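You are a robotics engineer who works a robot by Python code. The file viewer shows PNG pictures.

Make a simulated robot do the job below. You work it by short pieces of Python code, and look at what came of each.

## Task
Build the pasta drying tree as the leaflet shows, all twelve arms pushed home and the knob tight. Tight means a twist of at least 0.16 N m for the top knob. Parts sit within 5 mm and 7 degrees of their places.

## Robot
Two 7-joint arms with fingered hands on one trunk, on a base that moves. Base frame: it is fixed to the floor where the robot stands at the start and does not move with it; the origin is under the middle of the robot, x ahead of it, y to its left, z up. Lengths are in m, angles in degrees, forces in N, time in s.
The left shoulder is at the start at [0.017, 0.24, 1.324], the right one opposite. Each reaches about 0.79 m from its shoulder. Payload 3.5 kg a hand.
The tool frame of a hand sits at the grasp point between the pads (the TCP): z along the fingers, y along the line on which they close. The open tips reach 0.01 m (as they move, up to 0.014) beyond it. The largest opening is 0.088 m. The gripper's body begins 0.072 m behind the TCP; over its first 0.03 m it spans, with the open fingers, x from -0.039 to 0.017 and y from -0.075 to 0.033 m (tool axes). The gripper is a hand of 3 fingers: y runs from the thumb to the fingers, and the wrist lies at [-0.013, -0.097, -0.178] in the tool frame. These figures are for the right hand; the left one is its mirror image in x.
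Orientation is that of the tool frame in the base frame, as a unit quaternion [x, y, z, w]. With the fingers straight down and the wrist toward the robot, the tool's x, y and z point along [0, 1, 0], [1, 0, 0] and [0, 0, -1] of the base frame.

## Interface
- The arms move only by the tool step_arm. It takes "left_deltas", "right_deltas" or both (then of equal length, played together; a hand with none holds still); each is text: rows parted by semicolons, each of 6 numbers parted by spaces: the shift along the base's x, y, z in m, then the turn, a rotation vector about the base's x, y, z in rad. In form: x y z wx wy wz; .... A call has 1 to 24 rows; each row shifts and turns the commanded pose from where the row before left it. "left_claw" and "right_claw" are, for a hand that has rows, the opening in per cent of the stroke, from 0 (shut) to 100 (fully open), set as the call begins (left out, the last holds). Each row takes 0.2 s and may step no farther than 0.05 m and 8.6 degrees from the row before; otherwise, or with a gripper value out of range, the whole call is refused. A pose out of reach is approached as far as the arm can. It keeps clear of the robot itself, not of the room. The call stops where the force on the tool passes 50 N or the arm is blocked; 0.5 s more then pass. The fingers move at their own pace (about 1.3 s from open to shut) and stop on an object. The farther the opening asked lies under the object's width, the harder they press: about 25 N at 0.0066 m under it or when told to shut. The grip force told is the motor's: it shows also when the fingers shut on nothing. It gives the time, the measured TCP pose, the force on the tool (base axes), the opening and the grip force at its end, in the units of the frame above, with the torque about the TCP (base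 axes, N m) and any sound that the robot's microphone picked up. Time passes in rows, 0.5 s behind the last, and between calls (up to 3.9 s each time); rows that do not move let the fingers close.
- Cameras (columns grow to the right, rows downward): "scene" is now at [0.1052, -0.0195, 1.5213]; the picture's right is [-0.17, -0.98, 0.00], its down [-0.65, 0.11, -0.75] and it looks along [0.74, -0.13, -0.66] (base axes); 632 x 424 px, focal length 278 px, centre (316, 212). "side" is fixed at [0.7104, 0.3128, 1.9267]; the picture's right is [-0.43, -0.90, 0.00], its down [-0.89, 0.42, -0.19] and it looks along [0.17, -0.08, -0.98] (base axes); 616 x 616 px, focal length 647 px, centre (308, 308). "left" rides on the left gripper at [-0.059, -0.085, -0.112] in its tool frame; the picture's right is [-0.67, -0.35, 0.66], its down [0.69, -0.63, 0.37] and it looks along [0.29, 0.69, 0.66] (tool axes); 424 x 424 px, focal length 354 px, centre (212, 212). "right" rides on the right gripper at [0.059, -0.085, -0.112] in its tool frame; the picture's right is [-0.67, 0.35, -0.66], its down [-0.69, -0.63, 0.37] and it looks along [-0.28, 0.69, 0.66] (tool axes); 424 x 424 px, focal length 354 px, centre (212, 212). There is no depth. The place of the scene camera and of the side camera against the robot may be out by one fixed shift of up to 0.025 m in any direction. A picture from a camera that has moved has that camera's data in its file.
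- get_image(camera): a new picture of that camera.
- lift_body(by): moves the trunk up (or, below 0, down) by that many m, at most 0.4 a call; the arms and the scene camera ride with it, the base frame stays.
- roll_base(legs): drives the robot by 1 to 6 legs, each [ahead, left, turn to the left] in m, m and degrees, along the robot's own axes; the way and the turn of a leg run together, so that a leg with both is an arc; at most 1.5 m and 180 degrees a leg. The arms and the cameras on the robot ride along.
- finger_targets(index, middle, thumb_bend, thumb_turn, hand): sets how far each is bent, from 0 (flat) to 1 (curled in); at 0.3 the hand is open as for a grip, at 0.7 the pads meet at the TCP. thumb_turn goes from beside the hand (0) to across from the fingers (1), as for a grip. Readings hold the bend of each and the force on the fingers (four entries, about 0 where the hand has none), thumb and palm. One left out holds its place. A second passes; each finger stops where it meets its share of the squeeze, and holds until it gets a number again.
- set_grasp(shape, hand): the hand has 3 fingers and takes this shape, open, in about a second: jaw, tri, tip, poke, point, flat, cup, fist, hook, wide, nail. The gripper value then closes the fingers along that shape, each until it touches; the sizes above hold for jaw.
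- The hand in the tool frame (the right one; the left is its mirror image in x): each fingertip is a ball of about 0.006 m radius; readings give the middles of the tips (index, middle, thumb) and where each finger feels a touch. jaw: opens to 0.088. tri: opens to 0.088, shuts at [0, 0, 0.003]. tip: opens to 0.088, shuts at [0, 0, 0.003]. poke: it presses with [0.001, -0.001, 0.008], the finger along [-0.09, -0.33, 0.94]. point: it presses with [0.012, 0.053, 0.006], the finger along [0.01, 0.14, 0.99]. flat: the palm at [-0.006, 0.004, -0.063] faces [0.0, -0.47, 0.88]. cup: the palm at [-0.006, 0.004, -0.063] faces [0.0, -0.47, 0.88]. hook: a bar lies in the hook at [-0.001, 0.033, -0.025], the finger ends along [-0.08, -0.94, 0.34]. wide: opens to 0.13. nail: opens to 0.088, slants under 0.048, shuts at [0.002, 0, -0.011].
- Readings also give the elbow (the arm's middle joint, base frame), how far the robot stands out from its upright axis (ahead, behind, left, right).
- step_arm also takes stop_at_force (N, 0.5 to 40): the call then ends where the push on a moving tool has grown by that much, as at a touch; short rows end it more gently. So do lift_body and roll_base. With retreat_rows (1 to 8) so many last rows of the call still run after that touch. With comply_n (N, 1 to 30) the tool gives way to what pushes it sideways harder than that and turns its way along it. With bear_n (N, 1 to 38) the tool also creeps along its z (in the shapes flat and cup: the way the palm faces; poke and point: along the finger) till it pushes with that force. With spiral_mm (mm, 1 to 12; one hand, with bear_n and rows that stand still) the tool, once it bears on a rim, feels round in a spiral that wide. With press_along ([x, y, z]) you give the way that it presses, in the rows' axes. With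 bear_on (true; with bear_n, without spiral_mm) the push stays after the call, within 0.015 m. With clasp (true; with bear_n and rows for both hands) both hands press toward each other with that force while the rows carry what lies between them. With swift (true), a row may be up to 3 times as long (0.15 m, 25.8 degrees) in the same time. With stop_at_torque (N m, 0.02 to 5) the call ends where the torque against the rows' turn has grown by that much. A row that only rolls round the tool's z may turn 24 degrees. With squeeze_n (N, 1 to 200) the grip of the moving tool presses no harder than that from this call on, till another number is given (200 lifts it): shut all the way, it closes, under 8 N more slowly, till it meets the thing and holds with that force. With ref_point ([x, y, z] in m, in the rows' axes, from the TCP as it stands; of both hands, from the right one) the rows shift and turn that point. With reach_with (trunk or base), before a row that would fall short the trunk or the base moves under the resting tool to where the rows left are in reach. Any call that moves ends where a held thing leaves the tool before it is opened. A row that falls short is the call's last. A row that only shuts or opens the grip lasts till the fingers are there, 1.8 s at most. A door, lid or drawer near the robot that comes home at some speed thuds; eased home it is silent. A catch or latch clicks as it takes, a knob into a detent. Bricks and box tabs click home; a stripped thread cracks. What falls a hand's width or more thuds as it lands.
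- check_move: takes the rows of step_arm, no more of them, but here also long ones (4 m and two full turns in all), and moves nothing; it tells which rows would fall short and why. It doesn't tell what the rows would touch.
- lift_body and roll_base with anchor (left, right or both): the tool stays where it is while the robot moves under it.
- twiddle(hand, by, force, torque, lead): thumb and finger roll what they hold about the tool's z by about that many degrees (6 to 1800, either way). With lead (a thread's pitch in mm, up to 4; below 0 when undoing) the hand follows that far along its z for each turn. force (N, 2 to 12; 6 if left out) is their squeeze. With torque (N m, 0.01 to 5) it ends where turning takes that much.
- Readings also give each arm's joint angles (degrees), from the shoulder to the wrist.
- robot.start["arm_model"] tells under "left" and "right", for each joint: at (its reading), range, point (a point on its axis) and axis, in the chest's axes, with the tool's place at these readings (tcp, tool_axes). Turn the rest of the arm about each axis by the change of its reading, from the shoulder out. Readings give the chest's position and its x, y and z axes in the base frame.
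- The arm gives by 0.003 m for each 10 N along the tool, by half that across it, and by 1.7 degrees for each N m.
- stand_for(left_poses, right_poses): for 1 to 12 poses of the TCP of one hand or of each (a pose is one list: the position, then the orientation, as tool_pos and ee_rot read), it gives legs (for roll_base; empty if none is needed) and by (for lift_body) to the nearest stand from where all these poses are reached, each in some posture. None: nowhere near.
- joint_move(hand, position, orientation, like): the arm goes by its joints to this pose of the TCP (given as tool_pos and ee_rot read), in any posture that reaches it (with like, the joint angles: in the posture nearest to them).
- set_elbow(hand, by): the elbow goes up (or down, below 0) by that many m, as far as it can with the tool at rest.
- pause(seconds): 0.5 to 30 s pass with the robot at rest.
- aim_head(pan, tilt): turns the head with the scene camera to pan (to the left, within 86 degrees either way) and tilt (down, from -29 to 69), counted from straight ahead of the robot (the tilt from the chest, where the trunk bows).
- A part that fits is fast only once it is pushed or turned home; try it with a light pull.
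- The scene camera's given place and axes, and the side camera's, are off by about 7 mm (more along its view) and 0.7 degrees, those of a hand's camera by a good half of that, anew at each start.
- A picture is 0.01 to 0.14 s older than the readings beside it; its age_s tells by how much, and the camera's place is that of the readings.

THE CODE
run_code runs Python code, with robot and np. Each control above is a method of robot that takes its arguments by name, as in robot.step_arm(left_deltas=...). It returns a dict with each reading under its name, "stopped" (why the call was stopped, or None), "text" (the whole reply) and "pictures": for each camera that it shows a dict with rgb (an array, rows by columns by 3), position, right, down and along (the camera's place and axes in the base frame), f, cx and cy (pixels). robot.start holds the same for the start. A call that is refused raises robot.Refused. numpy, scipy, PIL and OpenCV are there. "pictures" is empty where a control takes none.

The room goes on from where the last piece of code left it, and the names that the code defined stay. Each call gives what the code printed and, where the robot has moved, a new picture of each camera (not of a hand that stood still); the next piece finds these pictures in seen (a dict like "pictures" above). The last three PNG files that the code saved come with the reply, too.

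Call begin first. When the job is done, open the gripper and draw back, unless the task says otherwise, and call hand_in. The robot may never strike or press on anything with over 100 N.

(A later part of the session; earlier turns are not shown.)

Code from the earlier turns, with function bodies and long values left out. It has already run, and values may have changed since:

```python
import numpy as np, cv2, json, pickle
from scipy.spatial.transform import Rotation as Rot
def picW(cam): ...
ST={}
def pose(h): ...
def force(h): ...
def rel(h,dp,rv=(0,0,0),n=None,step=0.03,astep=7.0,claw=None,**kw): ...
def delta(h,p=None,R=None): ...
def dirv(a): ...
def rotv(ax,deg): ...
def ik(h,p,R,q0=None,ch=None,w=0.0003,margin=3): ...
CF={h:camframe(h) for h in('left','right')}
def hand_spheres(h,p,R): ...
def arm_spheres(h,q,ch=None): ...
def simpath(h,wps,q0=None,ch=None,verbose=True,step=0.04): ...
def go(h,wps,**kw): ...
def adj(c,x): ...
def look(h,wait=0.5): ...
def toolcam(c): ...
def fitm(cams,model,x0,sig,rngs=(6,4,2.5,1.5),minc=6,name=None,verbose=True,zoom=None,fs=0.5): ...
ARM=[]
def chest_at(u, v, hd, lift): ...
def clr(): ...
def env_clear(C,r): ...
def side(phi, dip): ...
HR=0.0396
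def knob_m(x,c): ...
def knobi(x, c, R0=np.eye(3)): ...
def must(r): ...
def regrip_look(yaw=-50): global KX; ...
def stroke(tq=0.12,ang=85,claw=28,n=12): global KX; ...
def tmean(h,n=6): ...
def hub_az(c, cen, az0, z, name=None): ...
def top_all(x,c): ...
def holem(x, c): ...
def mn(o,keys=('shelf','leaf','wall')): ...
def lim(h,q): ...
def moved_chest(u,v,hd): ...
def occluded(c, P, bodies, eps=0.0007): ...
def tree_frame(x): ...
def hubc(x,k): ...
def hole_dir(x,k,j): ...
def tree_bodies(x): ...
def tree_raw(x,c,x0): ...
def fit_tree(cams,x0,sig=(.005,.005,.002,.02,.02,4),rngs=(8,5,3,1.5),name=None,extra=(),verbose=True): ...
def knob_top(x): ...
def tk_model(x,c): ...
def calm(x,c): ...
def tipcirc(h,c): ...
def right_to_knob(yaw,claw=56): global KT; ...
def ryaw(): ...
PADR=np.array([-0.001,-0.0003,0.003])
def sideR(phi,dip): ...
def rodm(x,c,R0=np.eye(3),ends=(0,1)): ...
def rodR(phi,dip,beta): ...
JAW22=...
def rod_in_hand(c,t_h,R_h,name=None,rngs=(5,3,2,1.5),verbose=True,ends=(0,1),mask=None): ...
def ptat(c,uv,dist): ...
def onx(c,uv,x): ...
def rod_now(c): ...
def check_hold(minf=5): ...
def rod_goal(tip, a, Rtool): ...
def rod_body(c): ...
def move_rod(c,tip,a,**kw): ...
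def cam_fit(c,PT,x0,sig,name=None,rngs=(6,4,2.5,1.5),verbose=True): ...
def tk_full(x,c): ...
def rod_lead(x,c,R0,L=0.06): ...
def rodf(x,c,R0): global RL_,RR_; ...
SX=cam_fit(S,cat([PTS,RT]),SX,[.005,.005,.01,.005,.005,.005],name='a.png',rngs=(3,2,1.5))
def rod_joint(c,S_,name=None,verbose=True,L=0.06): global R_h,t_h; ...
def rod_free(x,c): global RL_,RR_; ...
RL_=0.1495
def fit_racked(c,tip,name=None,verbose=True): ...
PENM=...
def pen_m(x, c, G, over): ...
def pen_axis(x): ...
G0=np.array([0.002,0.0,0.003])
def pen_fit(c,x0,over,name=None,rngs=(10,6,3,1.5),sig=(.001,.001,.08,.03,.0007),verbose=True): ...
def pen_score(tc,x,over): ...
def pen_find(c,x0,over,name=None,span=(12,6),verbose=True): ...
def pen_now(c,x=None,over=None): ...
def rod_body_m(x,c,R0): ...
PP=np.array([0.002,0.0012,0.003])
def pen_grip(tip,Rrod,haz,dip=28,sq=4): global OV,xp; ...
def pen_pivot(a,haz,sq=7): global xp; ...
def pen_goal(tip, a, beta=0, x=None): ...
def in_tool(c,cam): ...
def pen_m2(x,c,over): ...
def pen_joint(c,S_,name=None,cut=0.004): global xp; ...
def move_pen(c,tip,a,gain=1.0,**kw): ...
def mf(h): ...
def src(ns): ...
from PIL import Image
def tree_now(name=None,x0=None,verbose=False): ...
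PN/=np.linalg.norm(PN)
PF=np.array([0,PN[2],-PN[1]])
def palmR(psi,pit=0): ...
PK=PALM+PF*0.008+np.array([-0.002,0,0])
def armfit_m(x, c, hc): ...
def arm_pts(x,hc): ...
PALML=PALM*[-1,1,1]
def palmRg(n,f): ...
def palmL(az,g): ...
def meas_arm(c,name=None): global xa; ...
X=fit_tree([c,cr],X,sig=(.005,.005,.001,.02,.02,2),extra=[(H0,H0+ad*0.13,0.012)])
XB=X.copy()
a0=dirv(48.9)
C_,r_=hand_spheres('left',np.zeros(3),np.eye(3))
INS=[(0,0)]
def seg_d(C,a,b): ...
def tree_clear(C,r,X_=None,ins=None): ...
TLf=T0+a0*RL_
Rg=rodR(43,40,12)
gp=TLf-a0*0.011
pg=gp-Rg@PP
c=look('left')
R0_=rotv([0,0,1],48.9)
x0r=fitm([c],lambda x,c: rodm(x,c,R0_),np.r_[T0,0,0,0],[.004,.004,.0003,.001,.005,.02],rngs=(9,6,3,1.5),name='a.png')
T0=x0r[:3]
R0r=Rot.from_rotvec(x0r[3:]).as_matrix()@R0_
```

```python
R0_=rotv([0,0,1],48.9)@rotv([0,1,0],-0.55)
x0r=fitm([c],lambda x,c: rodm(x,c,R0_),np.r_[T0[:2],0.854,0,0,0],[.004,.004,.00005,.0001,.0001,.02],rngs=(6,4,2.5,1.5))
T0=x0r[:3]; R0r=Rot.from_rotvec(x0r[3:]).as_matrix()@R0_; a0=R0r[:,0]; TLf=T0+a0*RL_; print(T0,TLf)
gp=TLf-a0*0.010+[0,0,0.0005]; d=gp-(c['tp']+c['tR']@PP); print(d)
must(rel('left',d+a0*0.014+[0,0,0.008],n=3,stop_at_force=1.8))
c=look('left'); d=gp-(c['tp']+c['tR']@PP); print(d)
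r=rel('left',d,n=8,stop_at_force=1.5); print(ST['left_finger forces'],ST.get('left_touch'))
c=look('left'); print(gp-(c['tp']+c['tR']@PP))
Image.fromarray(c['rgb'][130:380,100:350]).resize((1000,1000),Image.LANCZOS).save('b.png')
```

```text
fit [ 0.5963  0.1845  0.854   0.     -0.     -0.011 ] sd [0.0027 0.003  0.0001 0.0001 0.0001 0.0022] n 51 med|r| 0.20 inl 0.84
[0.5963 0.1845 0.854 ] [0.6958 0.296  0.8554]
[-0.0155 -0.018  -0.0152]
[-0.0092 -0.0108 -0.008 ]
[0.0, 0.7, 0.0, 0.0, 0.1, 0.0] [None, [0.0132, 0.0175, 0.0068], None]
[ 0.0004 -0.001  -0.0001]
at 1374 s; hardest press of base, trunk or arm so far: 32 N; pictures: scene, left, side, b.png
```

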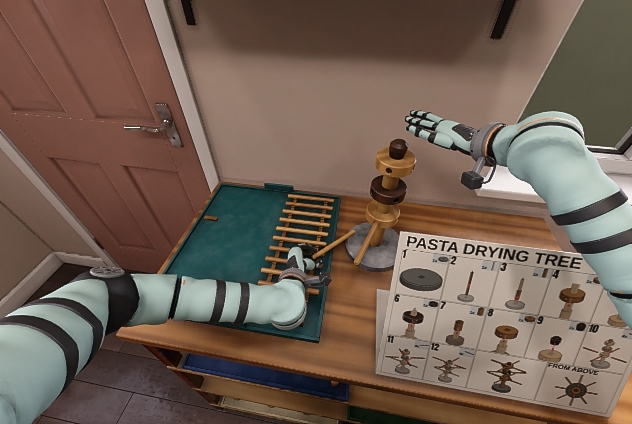

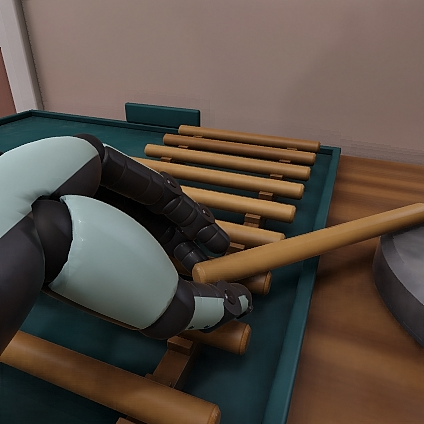

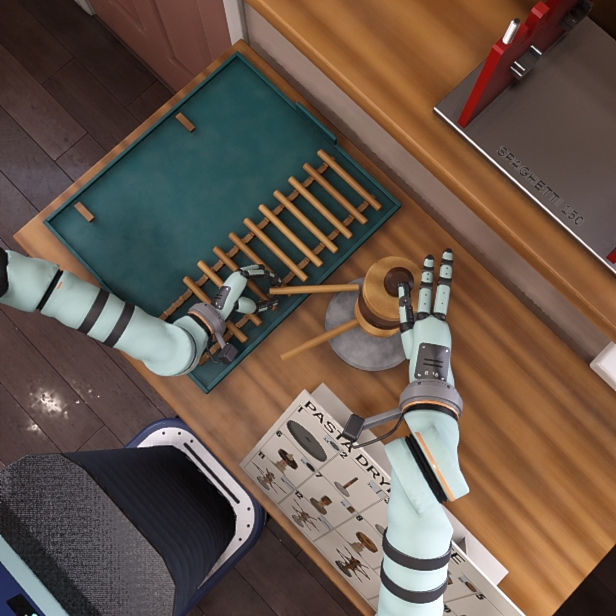

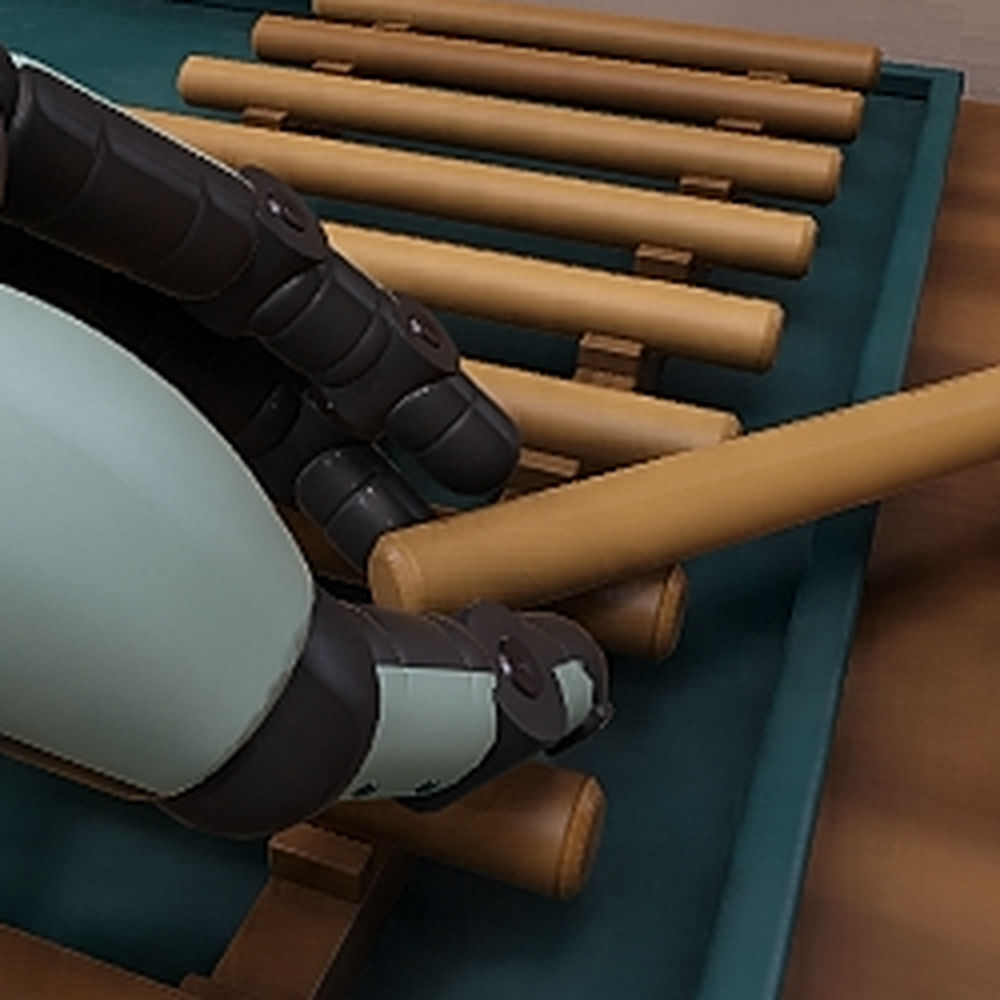

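```python
must(rel('left',[0,0,0],n=6,claw=0,squeeze_n=4)); print(ST['left_opening'],ST['left_finger forces'],ST.get('left_touch'),force('left').round(1))
c=look('left',0); t_=c['tR'].T@(T0-c['tp']); d0=-c['tR'].T@a0; OV=float((t_-G0)@d0); print(OV,d0)
f=ST['left_finger forces']; assert f[0]>0.5 and f[1]>0.5 and f[4]>2, f
must(rel('left',-a0*0.001+[0,0,0.014],delta('left',None,rodR(46,32,7))[1],n=5,ref_point=pose('left')[1]@G0)); print(ST['left_opening'],ST['left_finger forces'],ST.get('left_touch'))
c=look('left',0)
Image.fromarray(c['rgb']).resize((848,848),Image.LANCZOS).save('b.png')
```

```text
0.0015 [3.1, 1.3, 0.1, 0.1, 4.4, 0.1] [[-0.0038, 0.0045, 0.005], [0.0083, 0.0054, 0.0017], [0.001, -0.0067, 0.0041]] [-0.5  0.3 -0.5]
0.13999438486688645 [-0.6173  0.0855  0.7821]
0.0024 [2.9, 2.5, 0.0, 0.0, 4.7, 0.0] [[-0.0032, 0.0051, 0.0055], [0.0068, 0.0045, 0.0027], [0.0016, -0.0041, 0.003]]
at 1377 s; hardest press of base, trunk or arm so far: 32 N; pictures: scene, left, side, b.png
```

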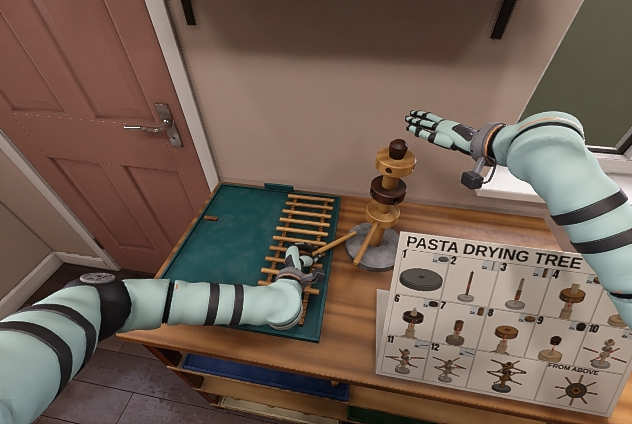

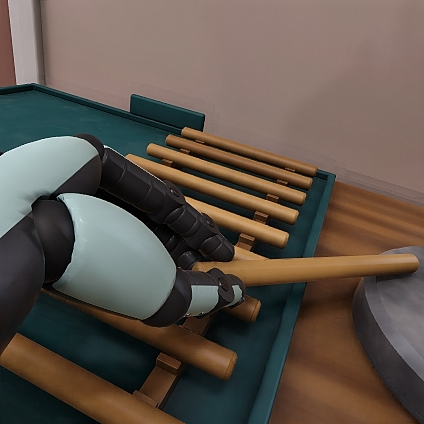

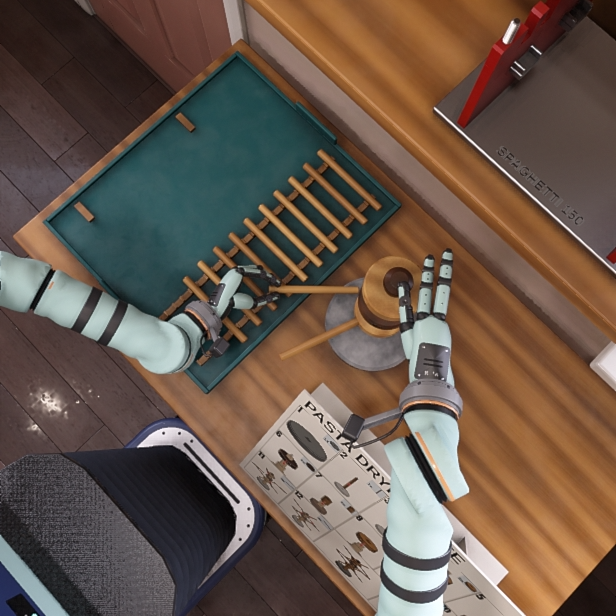

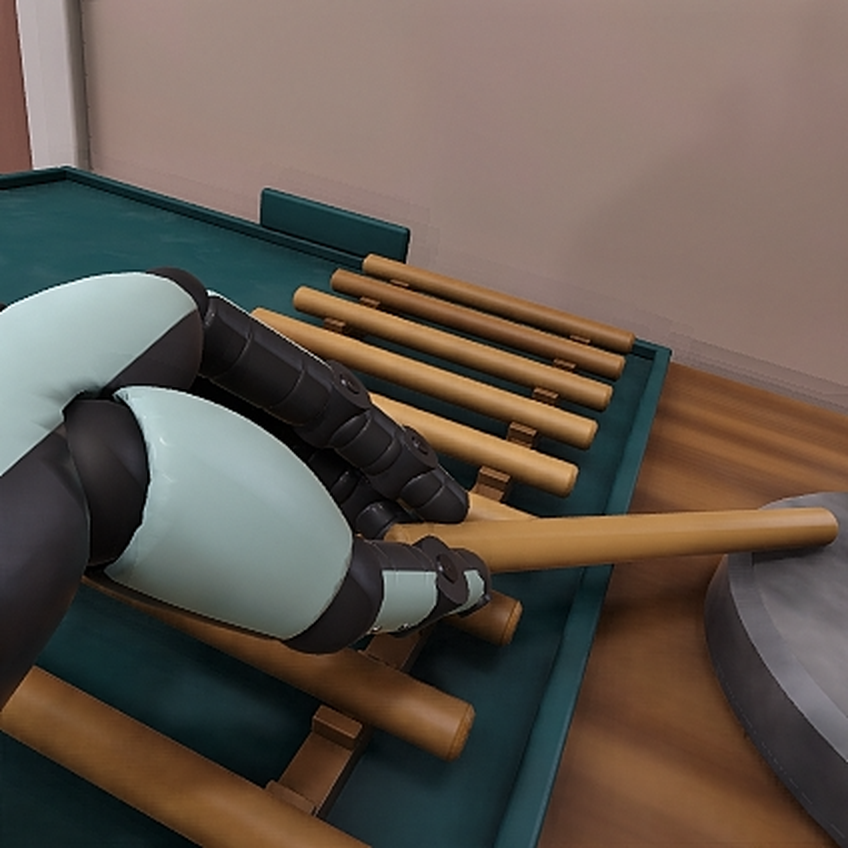

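```python
must(rel('left',-a0*0.004+[0,0,0.023],delta('left',None,side(48.3,22))[1],n=8,ref_point=pose('left')[1]@G0))
c=look('left',0); xp=pen_find(c,np.array([0,0,np.radians(-6.5),0,0]),OV,None,span=(6,6)); check_hold(2)
must(rel('left',[0,0,0],n=4,claw=0,squeeze_n=7)); check_hold(3)
must(rel('left',a0*0.003+[0,0,0.016],n=4)); check_hold(3)
c=look('left'); xp=pen_find(c,xp,OV,'a.png',span=(8,4)); print(pen_now(c))
for azh in (-20.5,-10,0):
  for beta in (0,20,40):
    a_=dirv(azh); Hh=hubc(XB,0)+a_*HR; p,R=pen_goal(Hh+a_*0.015,a_,beta)
    for lift in (-0.04,-0.14,-0.24):
        o=ik('left',p,R,ch=chest_at(0.5785,0.827,-89.5,lift)); print(azh,beta,lift,np.round(o[0]),np.round(o[1:],3))
```

```text
pen: g [-0.0049  0.0001] ang [-9.22  2.52] dover 0.0000 open 0.0024 [2.6, 2.6, 0.1, 0.0, 4.5, 0.0]
pen: g [-0.0009 -0.0001] ang [-7.01  0.22] dover -0.0001 open 0.0033 [3.0, 5.1, 0.1, 0.1, 6.9, 0.0]
(array([0.5971, 0.1864, 0.8731]), array([0.6396, 0.7241, 0.2581]), array([0.6866, 0.2878, 0.9092]))
-20.5 0 -0.04 [ 62.  20. -39.  11. 160. -58. -10.] [ 0.024 25.14 ]
-20.5 0 -0.14 [ 72.  25. -29.  11. 157. -80.   5.] [ 0.009 10.526]
-20.5 0 -0.24 [ 76.  40. -32.  40. 161. -80.  24.] [0.    0.206]
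-20.5 20 -0.04 [ 59.  17. -12.  11. 145. -62. -29.] [ 0.027 28.871]
-20.5 20 -0.14 [ 69.  23. -14.  11. 155. -82. -15.] [ 0.012 13.492]
-20.5 20 -0.24 [ 74.  33. -17.  34. 161. -87.   5.] [0.   0.26]
-20.5 40 -0.04 [  63.   21. -104.   11.   37.   67.   86.] [ 0.032 34.498]
-20.5 40 -0.14 [ 67.  21.  -9.  11. 161. -85. -33.] [ 0.016 18.618]
-20.5 40 -0.24 [  91.   31. -132.   13.   44.  109.   87.] [0.002 1.756]
-10 0 -0.04 [ 58.  20. -29.  11. 158. -67. -10.] [ 0.01  11.086]
-10 0 -0.14 [ 59.  35. -35.  41. 161. -66.   7.] [0.    0.187]
-10 0 -0.24 [ 65.  57. -41.  74. 161. -47.  19.] [0.    0.101]
-10 20 -0.04 [  63.   22. -114.   11.   41.   72.  100.] [ 0.014 15.168]
-10 20 -0.14 [ 59.  26. -17.  27. 161. -80. -13.] [0.   0.32]
-10 20 -0.24 [ 109.   56. -132.   70.   53.   76.   87.] [0.   0.08]
-10 40 -0.04 [  61.   21. -110.   11.   44.   77.   78.] [ 0.019 21.199]
-10 40 -0.14 [  72.   26. -112.   12.   36.   96.   80.] [0.004 4.378]
-10 40 -0.24 [ 100.   54. -122.   62.   47.   88.   67.] [0.   0.07]
0 0 -0.04 [ 46.  26. -31.  33. 161. -59. -10.] [0.    0.221]
0 0 -0.14 [ 47.  48. -42.  72. 161. -34.   1.] [0.    0.092]
0 0 -0.24 [ 60.  69. -46.  95. 161. -20.  12.] [0.    0.064]
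0 20 -0.04 [  61.   22. -127.   13.   56.   82.   90.] [0.002 2.183]
0 20 -0.14 [  86.   49. -124.   66.   62.   73.   72.] [0.    0.079]
0 20 -0.24 [  99.   72. -111.   93.   62.   52.   76.] [0.    0.099]
0 40 -0.04 [  58.   21. -115.   12.   50.   87.   70.] [0.008 8.619]
0 40 -0.14 [  80.   43. -121.   54.   55.   90.   54.] [0.    0.075]
0 40 -0.24 [  93.   68. -105.   86.   55.   67.   56.] [0.    0.071]
at 1382 s; hardest press of base, trunk or arm so far: 32 N; pictures: scene, left, side, a.png
```

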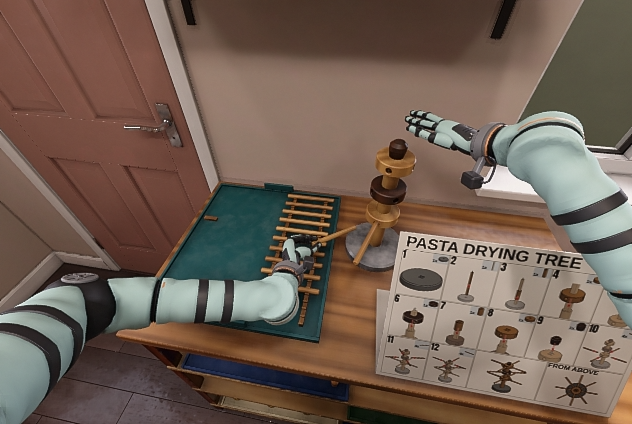

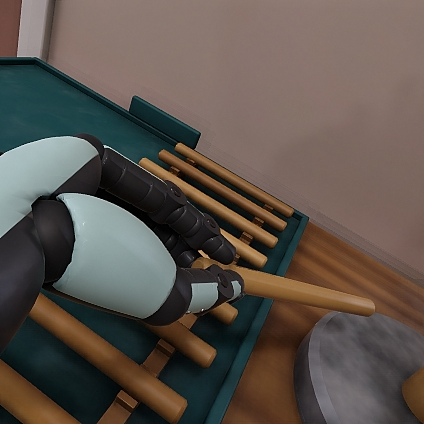

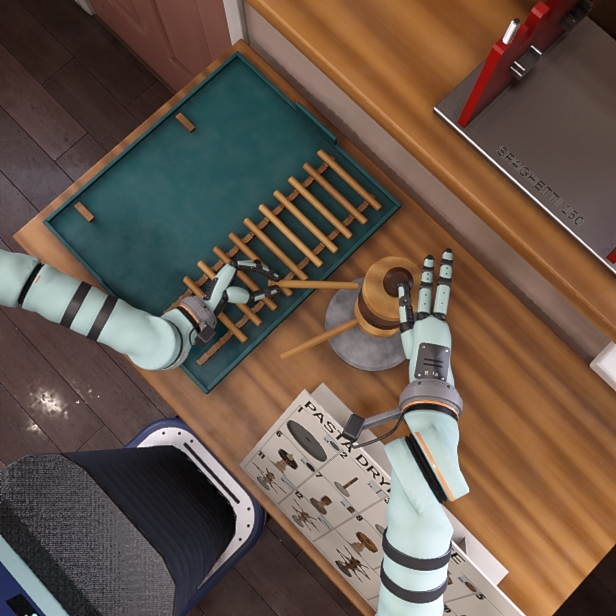

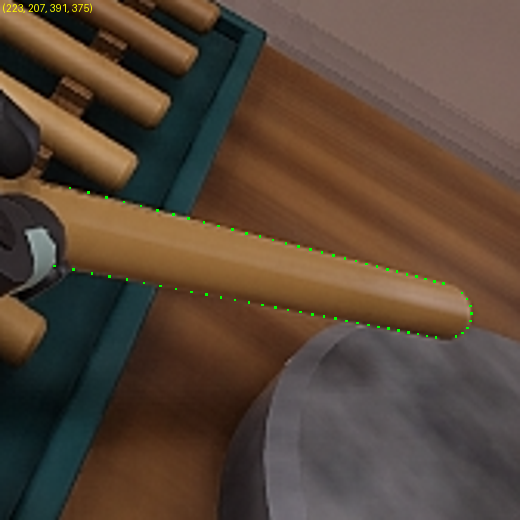

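```python
def elev(az,el): return dirv(az)*np.cos(np.radians(el))+np.array([0,0,np.sin(np.radians(el))])
def pen_goal2(tip,a_,x=None,beta=0):
    x=xp if x is None else x; d=pen_axis(x); g=G0+[x[0],x[1],0]
    ph=np.degrees(np.arctan2(a_[1],a_[0])); el=np.degrees(np.arcsin(a_[2])); R0=rodR(ph,el-np.degrees(x[2]),beta)
    v=np.cross(R0@d,-a_); s=np.linalg.norm(v); Rg=Rot.from_rotvec(v/max(s,1e-9)*np.arcsin(s)).as_matrix()@R0
    return np.asarray(tip)-Rg@(g+d*(OV+x[4])),Rg
NT=np.array([0.668,0.4157,0.8437])
wps=[pen_goal2([0.665,0.26,0.885],elev(40,15)),pen_goal2([0.675,0.36,0.885],elev(12,15)),pen_goal2(NT+[0,0,0.025],elev(1,15))]
simpath('left',wps)
must(go('left',wps,step=0.015,astep=4,stop_at_force=3)); check_hold(3)
c=look('left'); xp=pen_find(c,xp,OV,'a.png',span=(8,4)); S=picW('side')
t,a_,g=pen_now(c); print(t,a_,g)
tc=toolcam(c); tc['mask']=PENM; sc=in_tool(c,adj(S,SX)); sc['lead']=True; sc['cut']=0.004
xp=fitm([tc,sc],lambda x,c: pen_m2(x,c,OV),xp,(.001,.0007,.03,.03,.002),rngs=(3,2,1.5),name='b.png'); t,a_,g=pen_now(c); print(t,a_,g)
```

```text
[0.77  0.348 0.923] [ 37.  59. -79. 109. 124.  60.  -7.] err 0.000 0.0 {'counter': 0.08, 'wall': 0.307, 'shelf': 0.429, 'leaf': 0.184, 'tray': 0.046, 'post': 0.145} elbow [1.05 0.65 1.13]
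   [0.81  0.388 0.923] [ 45.  72. -92. 101.  76.  35.  52.] err 0.000 0.1 {'counter': 0.085, 'wall': 0.346, 'shelf': 0.45, 'leaf': 0.246, 'tray': 0.051, 'post': 0.226} elbow [1.08 0.66 1.19]
   [0.806 0.418 0.907] [  50.   71. -102.   95.   54.   43.   67.] err 0.000 0.0 {'counter': 0.069, 'wall': 0.387, 'shelf': 0.438, 'leaf': 0.277, 'tray': 0.035, 'post': 0.24} elbow [1.08 0.64 1.2 ]
pen: g [-0.0002 -0.0003] ang [ 1.04 -1.02] dover -0.0000 open 0.0045 [2.2, 4.8, 0.0, 0.0, 5.2, 0.1]
[0.6751 0.4182 0.8508] [ 0.9219 -0.0005  0.3874] [0.8042 0.4181 0.905 ]
fit [ 0.0014  0.0023  0.0093 -0.0322  0.0015] sd [0.0003 0.0005 0.0036 0.0052 0.0009] n 101 med|r| 0.28 inl 0.95
[0.6739 0.4177 0.8499] [ 0.9253 -0.0148  0.3789] [0.8048 0.4156 0.9036]
at 1391 s; hardest press of base, trunk or arm so far: 32 N; pictures: scene, left, side, a.png, b.png
```

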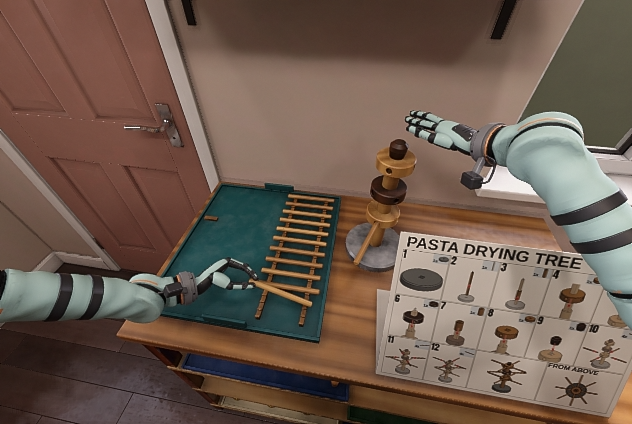

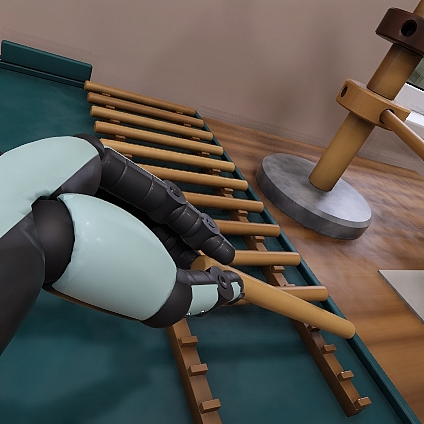

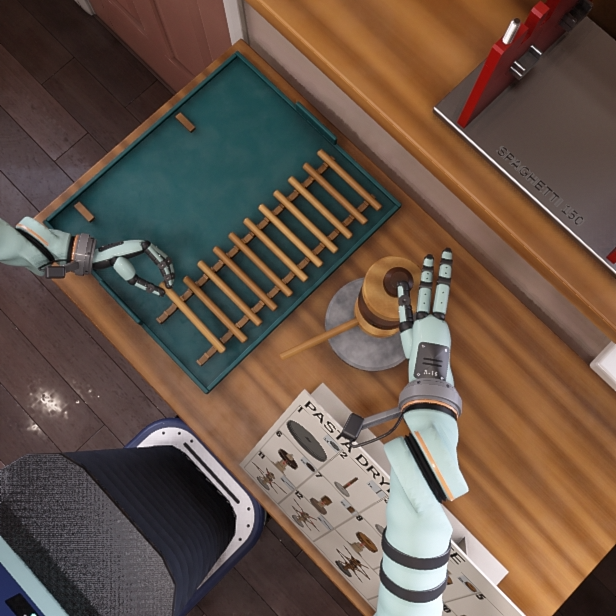

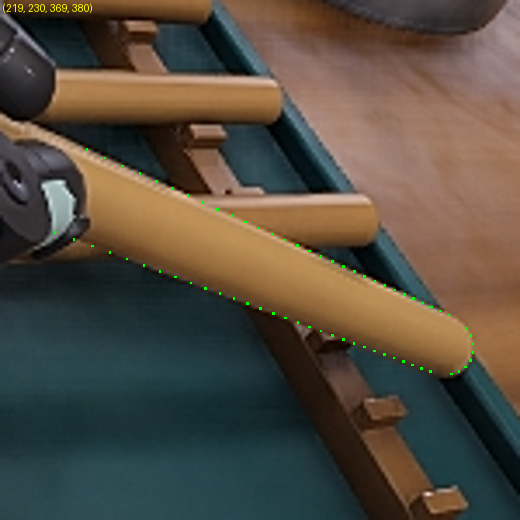

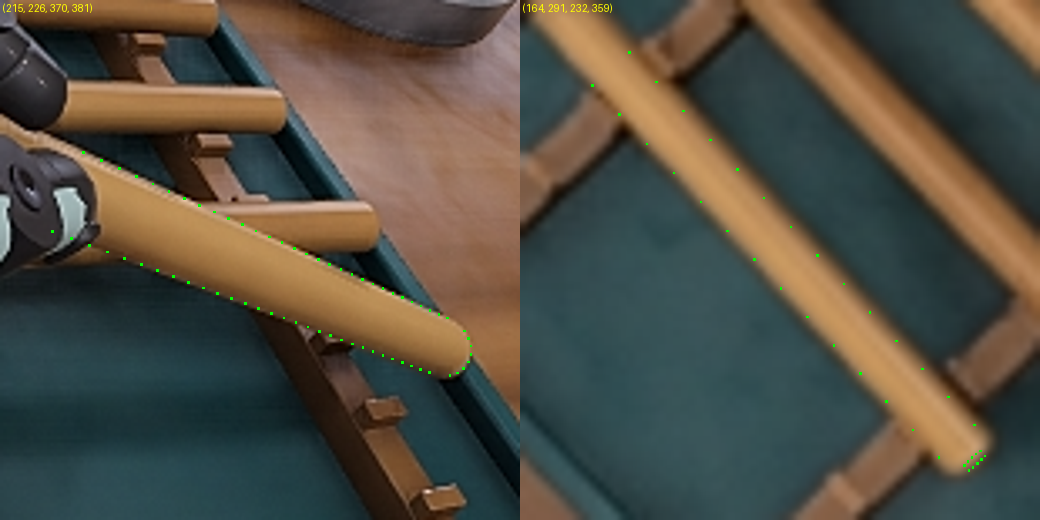

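```python
must(rel('left',[-0.003,-0.0015,-0.016],n=6,stop_at_force=1.5)); print(ST['left_finger forces'])
c=look('left'); g=c['tp']+c['tR']@G0
must(rel('left',np.array([0.8045,0.4168,0.865])-g,delta('left',None,side(2,25))[1],n=8,ref_point=c['tR']@G0,squeeze_n=4,claw=0)); print(ST['left_finger forces'])
c=look('left'); g=c['tp']+c['tR']@PP
r=rel('left',np.array([0.806,0.417,0.8445])-g,delta('left',None,side(3,28))[1],n=10,ref_point=c['tR']@PP,stop_at_force=1.5); print(ST['left_finger forces'])
c=look('left'); print(c['tp']+c['tR']@PP)
Image.fromarray(c['rgb']).resize((848,848),Image.LANCZOS).save('b.png')
```

```text
[2.3, 4.9, 0.0, 0.1, 5.4, 0.0]
[2.2, 3.2, 0.0, 0.1, 3.6, 0.0]
STOPPED: stopped in row 10 (left hand): the force on the tool changed by as much as was asked; the commanded pose now l
[2.5, 3.5, 0.0, 0.0, 3.8, 0.0]
[0.8056 0.4171 0.8486]
at 1399 s; hardest press of base, trunk or arm so far: 32 N; pictures: scene, left, side, b.png
```

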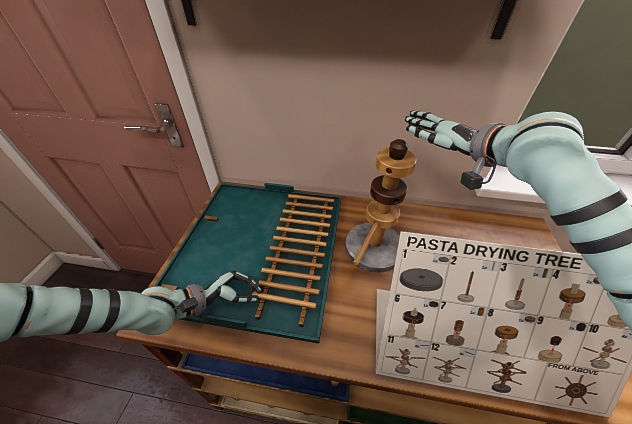

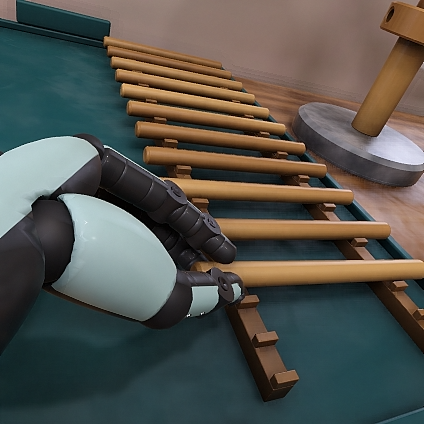

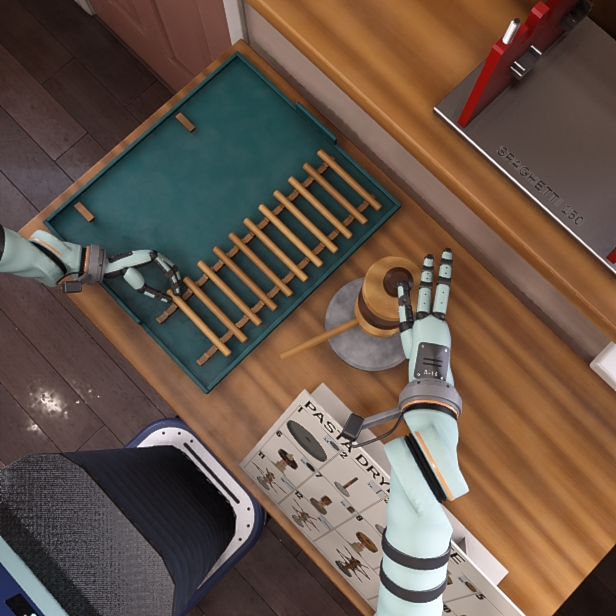

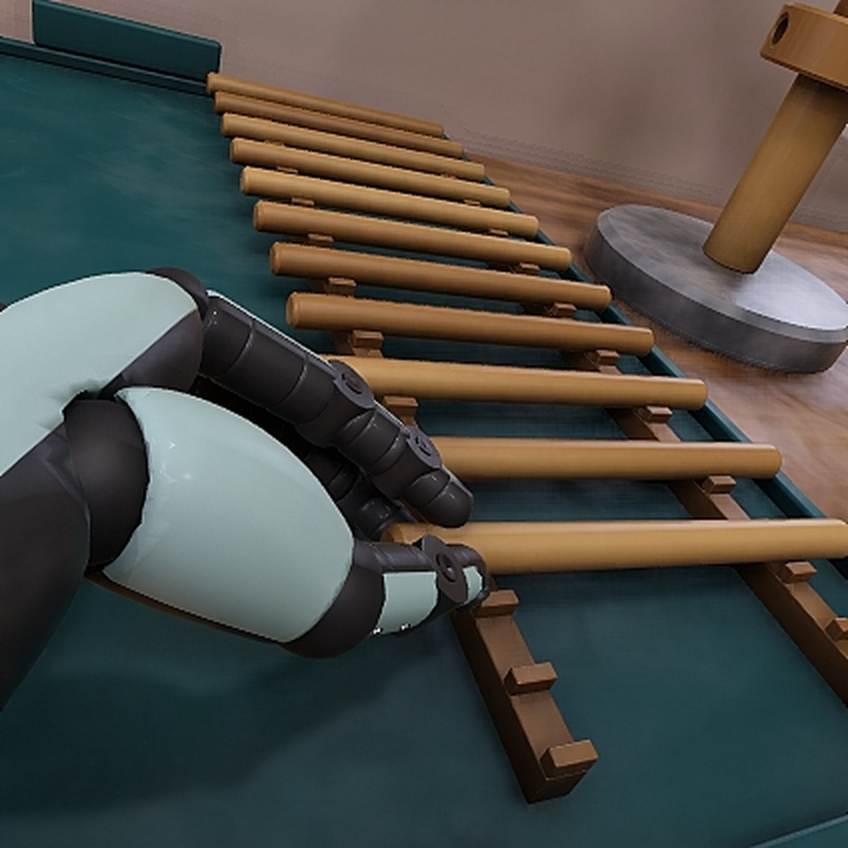

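```python
must(rel('left',[0,0,0],n=4,claw=20,squeeze_n=200))
must(rel('left',[0.022,0,0.008],n=4,stop_at_force=2)); must(rel('left',[0.0,0,0.06],n=3))
QT=np.array([0,-0.0235,-0.014])
def push_pose(C,al,haz,dip,beta,r=0.14,z=None):
    R=rodR(haz,dip,beta); p=np.r_[np.asarray(C)[:2]+dirv(al)[:2]*r,z]; return p-R@QT,R
C1=np.array([0.55,0.2])
for (h0,h1,b0,b1,dip) in [(62,15,-35,-35,38),(60,8,-35,-30,45),(60,20,-35,-40,30)]:
    print('--',h0,h1,b0,b1,dip)
    wps=[push_pose(C1,al,np.interp(al,[-35,75],[h1,h0]),dip,np.interp(al,[-35,75],[b1,b0]),z=0.955) for al in (78,55,30,5,-20,-38)]
    simpath('left',[(wps[0][0]+[0.03,0.03,0.04],wps[0][1])]+wps)
print('right')
KT=knob_top(XB)
simpath('right',[(KT+[0,0,0.03]-palmR(0)@PK,palmR(0))]+[(KT-palmR(ps)@PK,palmR(ps)) for ps in (0,-20,-40,-60,-80,-100,-115)]);
```

```text
-- 62 15 -35 -35 38
   [0.617 0.35  0.974] [ 109.   23. -144.  114.  161.   60.   74.] err 0.004 14.6 {'counter': 0.09, 'wall': 0.346, 'shelf': 0.25, 'leaf': 0.074, 'tray': 0.056, 'post': 0.086} elbow [0.81 0.49 1.35]
   [0.587 0.32  0.934] [ 104.   17. -144.   99.  161.   51.   80.] err 0.004 16.4 {'counter': 0.064, 'wall': 0.315, 'shelf': 0.253, 'leaf': 0.083, 'tray': 0.034, 'post': 0.042} elbow [0.78 0.49 1.31]
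   [0.635 0.297 0.934] [ 103.   25. -144.   97.  161.   40.   74.] err 0.002 8.3 {'counter': 0.068, 'wall': 0.29, 'shelf': 0.25, 'leaf': 0.126, 'tray': 0.034, 'post': 0.067} elbow [0.83 0.49 1.32]
   [0.673 0.252 0.934] [ 101.   29. -144.   85.  160.   20.   75.] err 0.000 0.0 {'counter': 0.072, 'wall': 0.242, 'shelf': 0.252, 'leaf': 0.179, 'tray': 0.038, 'post': 0.06} elbow [0.85 0.49 1.32]
   [0.688 0.194 0.934] [  86.   35. -121.   61.  159.  -10.   62.] err 0.000 0.0 {'counter': 0.072, 'wall': 0.178, 'shelf': 0.26, 'leaf': 0.228, 'tray': 0.038, 'post': 0.075} elbow [0.89 0.49 1.25]
   [0.677 0.135 0.934] [ 74.  16. -96.  12. 160. -43.  50.] err 0.007 5.7 {'counter': 0.077, 'wall': 0.121, 'shelf': 0.269, 'leaf': 0.229, 'tray': 0.043, 'post': 0.067} elbow [0.81 0.5  1.17]
   [0.653 0.097 0.934] [ 75.  12. -96.  11. 152. -31.  49.] err 0.026 17.9 {'counter': 0.089, 'wall': 0.1, 'shelf': 0.27, 'leaf': 0.202, 'tray': 0.055, 'post': 0.043} elbow [0.79 0.5  1.17]
-- 60 8 -35 -30 45
   [0.616 0.352 0.973] [ 111.   27. -144.  112.  161.   46.   75.] err 0.003 15.3 {'counter': 0.089, 'wall': 0.345, 'shelf': 0.251, 'leaf': 0.075, 'tray': 0.055, 'post': 0.083} elbow [0.82 0.49 1.37]
   [0.586 0.322 0.933] [ 106.   19. -144.   97.  161.   35.   84.] err 0.003 16.1 {'counter': 0.063, 'wall': 0.315, 'shelf': 0.25, 'leaf': 0.084, 'tray': 0.033, 'post': 0.041} elbow [0.79 0.49 1.33]
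   [0.635 0.298 0.934] [ 104.   27. -144.   94.  161.   26.   75.] err 0.001 8.7 {'counter': 0.068, 'wall': 0.288, 'shelf': 0.25, 'leaf': 0.127, 'tray': 0.034, 'post': 0.065} elbow [0.83 0.49 1.33]
   [0.672 0.253 0.934] [ 102.   29. -144.   82.  159.    9.   74.] err 0.000 0.0 {'counter': 0.073, 'wall': 0.239, 'shelf': 0.244, 'leaf': 0.174, 'tray': 0.039, 'post': 0.062} elbow [0.85 0.49 1.32]
   [0.687 0.195 0.934] [  87.   33. -122.   55.  161.  -20.   57.] err 0.000 0.0 {'counter': 0.075, 'wall': 0.172, 'shelf': 0.247, 'leaf': 0.223, 'tray': 0.041, 'post': 0.076} elbow [0.88 0.49 1.25]
   [0.676 0.135 0.934] [  76.   15. -101.   11.  160.  -44.   43.] err 0.010 8.5 {'counter': 0.084, 'wall': 0.117, 'shelf': 0.258, 'leaf': 0.224, 'tray': 0.05, 'post': 0.068} elbow [0.8  0.5  1.18]
   [0.653 0.097 0.935] [ 76.  12. -99.  11. 150. -32.  41.] err 0.028 20.5 {'counter': 0.097, 'wall': 0.098, 'shelf': 0.262, 'leaf': 0.199, 'tray': 0.063, 'post': 0.045} elbow [0.79 0.5  1.18]
-- 60 20 -35 -40 30
   [0.616 0.349 0.976] [ 48.  36. -67. 114. 161.  94. -26.] err 0.000 0.1 {'counter': 0.09, 'wall': 0.35, 'shelf': 0.332, 'leaf': 0.065, 'tray': 0.056, 'post': 0.091} elbow [0.95 0.57 1.1 ]
   [0.586 0.319 0.936] [ 47.  27. -67. 100. 161.  85. -25.] err 0.000 0.0 {'counter': 0.072, 'wall': 0.32, 'shelf': 0.347, 'leaf': 0.06, 'tray': 0.04, 'post': 0.049} elbow [0.91 0.57 1.08]
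   [0.635 0.296 0.936] [ 19.   5. -20.  98. 161.  76. -82.] err 0.000 0.2 {'counter': 0.071, 'wall': 0.293, 'shelf': 0.333, 'leaf': 0.123, 'tray': 0.037, 'post': 0.063} elbow [0.83 0.69 0.98]
   [0.673 0.251 0.935] [  29.  -20.   23.   87.  161.   80. -136.] err 0.000 0.5 {'counter': 0.07, 'wall': 0.243, 'shelf': 0.31, 'leaf': 0.179, 'tray': 0.036, 'post': 0.06} elbow [0.72 0.66 1.01]
   [0.688 0.194 0.935] [  50.  -16.   49.   64.  161.   80. -156.] err 0.000 0.0 {'counter': 0.069, 'wall': 0.181, 'shelf': 0.294, 'leaf': 0.195, 'tray': 0.035, 'post': 0.074} elbow [0.73 0.58 1.07]
   [0.677 0.134 0.935] [  70.    5.   68.   12.  161.   55. -157.] err 0.004 3.1 {'counter': 0.071, 'wall': 0.122, 'shelf': 0.282, 'leaf': 0.233, 'tray': 0.037, 'post': 0.067} elbow [0.81 0.51 1.16]
   [0.654 0.097 0.935] [  72.    2.   76.   11.  155.   42. -152.] err 0.023 15.3 {'counter': 0.082, 'wall': 0.102, 'shelf': 0.281, 'leaf': 0.205, 'tray': 0.048, 'post': 0.043} elbow [0.79 0.51 1.16]
right
   [0.554 0.215 1.128] [  78.   16.  -12.   25.  124. -102.  -47.] err 0.000 0.1 {'counter': 0.247, 'wall': 0.177, 'shelf': 0.101, 'leaf': 0.062, 'tray': 0.275, 'post': -0.012} elbow [0.35 0.49 1.23]
   [0.554 0.215 1.098] [  78.   14.  -12.   19.  123. -100.  -54.] err 0.000 0.0 {'counter': 0.247, 'wall': 0.177, 'shelf': 0.131, 'leaf': 0.083, 'tray': 0.248, 'post': -0.016} elbow [0.36 0.49 1.22]
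   [0.556 0.208 1.098] [ 59.  18. -14.  59. 102. -78. -30.] err 0.000 0.0 {'counter': 0.247, 'wall': 0.21, 'shelf': 0.142, 'leaf': 0.039, 'tray': 0.246, 'post': -0.02} elbow [0.31 0.52 1.14]
   [0.555 0.201 1.098] [ 52.  15. -13.  76.  73. -67.  -6.] err 0.000 0.0 {'counter': 0.216, 'wall': 0.193, 'shelf': 0.161, 'leaf': 0.033, 'tray': 0.243, 'post': -0.02} elbow [0.31 0.54 1.1 ]
   [0.552 0.195 1.098] [ 47.   7. -11.  85.  42. -69.  18.] err 0.000 0.0 {'counter': 0.19, 'wall': 0.179, 'shelf': 0.181, 'leaf': 0.038, 'tray': 0.239, 'post': -0.02} elbow [0.34 0.56 1.07]
   [0.547 0.19  1.098] [ 47.  -1. -11.  86.  14. -75.  39.] err 0.000 0.0 {'counter': 0.183, 'wall': 0.17, 'shelf': 0.189, 'leaf': 0.044, 'tray': 0.235, 'post': -0.02} elbow [0.39 0.57 1.06]
   [0.541 0.187 1.098] [ 50.  -9. -11.  80.  -7. -84.  60.] err 0.000 0.0 {'counter': 0.194, 'wall': 0.167, 'shelf': 0.189, 'leaf': 0.047, 'tray': 0.231, 'post': -0.02} elbow [0.43 0.57 1.07]
   [0.535 0.187 1.098] [ 55. -13.  -9.  70. -19. -92.  76.] err 0.000 0.0 {'counter': 0.214, 'wall': 0.169, 'shelf': 0.188, 'leaf': 0.053, 'tray': 0.229, 'post': -0.02} elbow [0.46 0.57 1.09]
at 1403 s; hardest press of base, trunk or arm so far: 32 N; pictures: scene, left, side
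```

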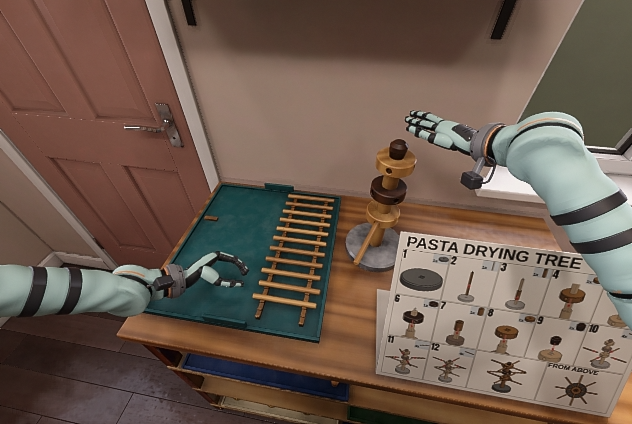

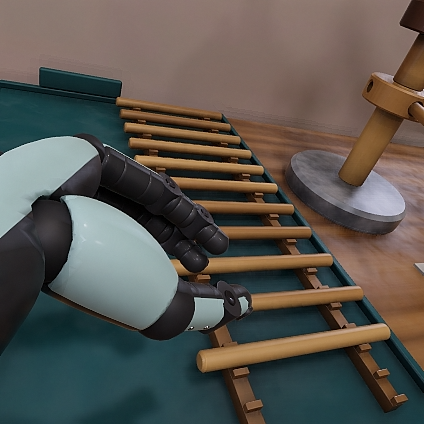

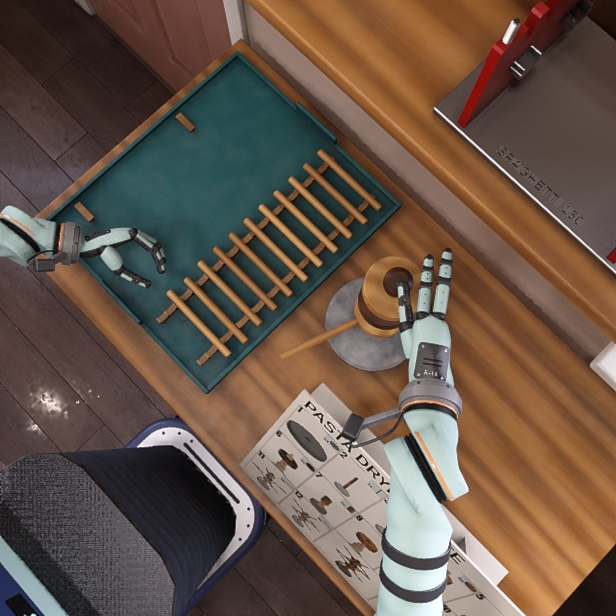

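```python
QF=PALML+PF*0.070+PN*0.017+np.array([-0.008,0,0])
def paddle(C,al,de,dip,z=0.955,r=0.138,roll=0):
    n=dirv(al+90+de); f=-dirv(al+de)*np.cos(np.radians(dip))+np.array([0,0,-np.sin(np.radians(dip))]); R=rotv(f,roll)@palmRg(n,f)
    p=np.r_[np.asarray(C)[:2]+dirv(al)[:2]*r-dirv(al+90)[:2]*0.0125*abs(np.sin(np.radians(de))),z]; return p-R@QF,R
q0=ST['left_joint angles']
for lift in (-0.04,-0.12):
  ch=chest_at(0.5785,0.827,-89.5,lift)
  for al,des in ((2,(25,35,45)),(100,(-15,-30))):
    for de in des:
      for dip in (30,45,60):
        p,R=paddle(C1,al,de,dip); o=ik('left',p,R,q0=q0,ch=ch); C,r=arm_spheres('left',o[0],ch)
        print(lift,al,de,dip,np.round(o[0]),np.round(o[1:],3),mn(env_clear(C,r),keys=('leaf',)),'hub %.3f'%tree_clear(C,r)[1].min())
```

```text
-0.04 2 25 30 [  72.   23. -115.   12.  -11.   92.  141.] [0.004 4.938] 0.223 hub 0.102
-0.04 2 25 45 [ 70.  21. -44.  12. 140. -98.  39.] [0.003 3.758] 0.213 hub 0.100
-0.04 2 25 60 [  76.   19.  -52.   12.  136. -100.   51.] [0.004 5.24 ] 0.198 hub 0.099
-0.04 2 35 30 [  77.   30. -126.   32.   11.   76.  143.] [0.    0.154] 0.214 hub 0.097
-0.04 2 35 45 [ 64.  29. -50.  34. 140. -84.  49.] [0.    0.214] 0.204 hub 0.096
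-0.04 2 35 60 [ 73.  21. -46.  18. 130. -97.  61.] [0.   0.55] 0.193 hub 0.095
-0.04 2 45 30 [ 50.  35. -45.  53. 138. -60.  38.] [0.    0.136] 0.2 hub 0.094
-0.04 2 45 45 [ 60.  37. -57.  52. 136. -65.  57.] [0.    0.132] 0.192 hub 0.094
-0.04 2 45 60 [ 69.  32. -63.  42. 136. -79.  72.] [0.    0.163] 0.184 hub 0.093
-0.04 100 -15 30 [  75.   27. -104.  105.  153.   70.   12.] [0.    0.077] -0.013 hub 0.084
-0.04 100 -15 45 [ 119.    4. -144.  104.  161.   50.   88.] [0.  2.1] -0.012 hub 0.082
-0.04 100 -15 60 [ 123.    7. -143.   99.  161.   22.  109.] [0.    0.114] -0.011 hub 0.081
-0.04 100 -30 30 [ 29.  24. -50. 105.  30. -46. 136.] [0.    0.078] -0.004 hub 0.086
-0.04 100 -30 45 [ 51.  33. -65. 105.  47. -53. 158.] [0.    0.088] -0.006 hub 0.085
-0.04 100 -30 60 [ 76.  36. -87.  99.  72. -44. 164.] [0.    0.086] -0.008 hub 0.079
-0.12 2 25 30 [  91.   38. -127.   42.    2.   85.  142.] [0.    0.103] 0.229 hub 0.099
-0.12 2 25 45 [  99.   34. -138.   42.   -2.   85.  154.] [0.    0.099] 0.217 hub 0.098
-0.12 2 25 60 [  82.   32.  -60.   33.  149. -107.   68.] [0.    0.233] 0.203 hub 0.097
-0.12 2 35 30 [  95.   45. -127.   60.   14.   64.  146.] [0.    0.069] 0.215 hub 0.097
-0.12 2 35 45 [ 105.   39. -140.   58.   11.   67.  161.] [0.    0.072] 0.204 hub 0.096
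-0.12 2 35 60 [ 80.  40. -67.  49. 147. -90.  75.] [0.    0.149] 0.193 hub 0.095
-0.12 2 45 30 [  98.   50. -127.   73.   29.   46.  146.] [0.    0.069] 0.2 hub 0.094
-0.12 2 45 45 [ 69.  50. -63.  70. 138. -61.  68.] [0.    0.102] 0.192 hub 0.094
-0.12 2 45 60 [ 80.  45. -70.  61. 142. -76.  83.] [0.    0.117] 0.184 hub 0.093
-0.12 100 -15 30 [ 87.  33. -99. 119. 161.  78.   5.] [0.    0.172] -0.013 hub 0.084
-0.12 100 -15 45 [ 139.    7. -144.  115.  161.   46.   98.] [0.    2.615] -0.013 hub 0.082
-0.12 100 -15 60 [ 141.   12. -143.  109.  157.   18.  121.] [0.    0.105] -0.011 hub 0.081
-0.12 100 -30 30 [ 42.  30. -51. 119.  36. -62. 153.] [0.   0.09] -0.004 hub 0.086
-0.12 100 -30 45 [ 63.  38. -63. 116.  57. -65. 169.] [0.    0.117] -0.006 hub 0.085
-0.12 100 -30 60 [ 84.  42. -78. 108.  81. -55. 169.] [0.    0.234] -0.008 hub 0.079
at 1403 s; hardest press of base, trunk or arm so far: 32 N; pictures: none, as the robot has not moved
```

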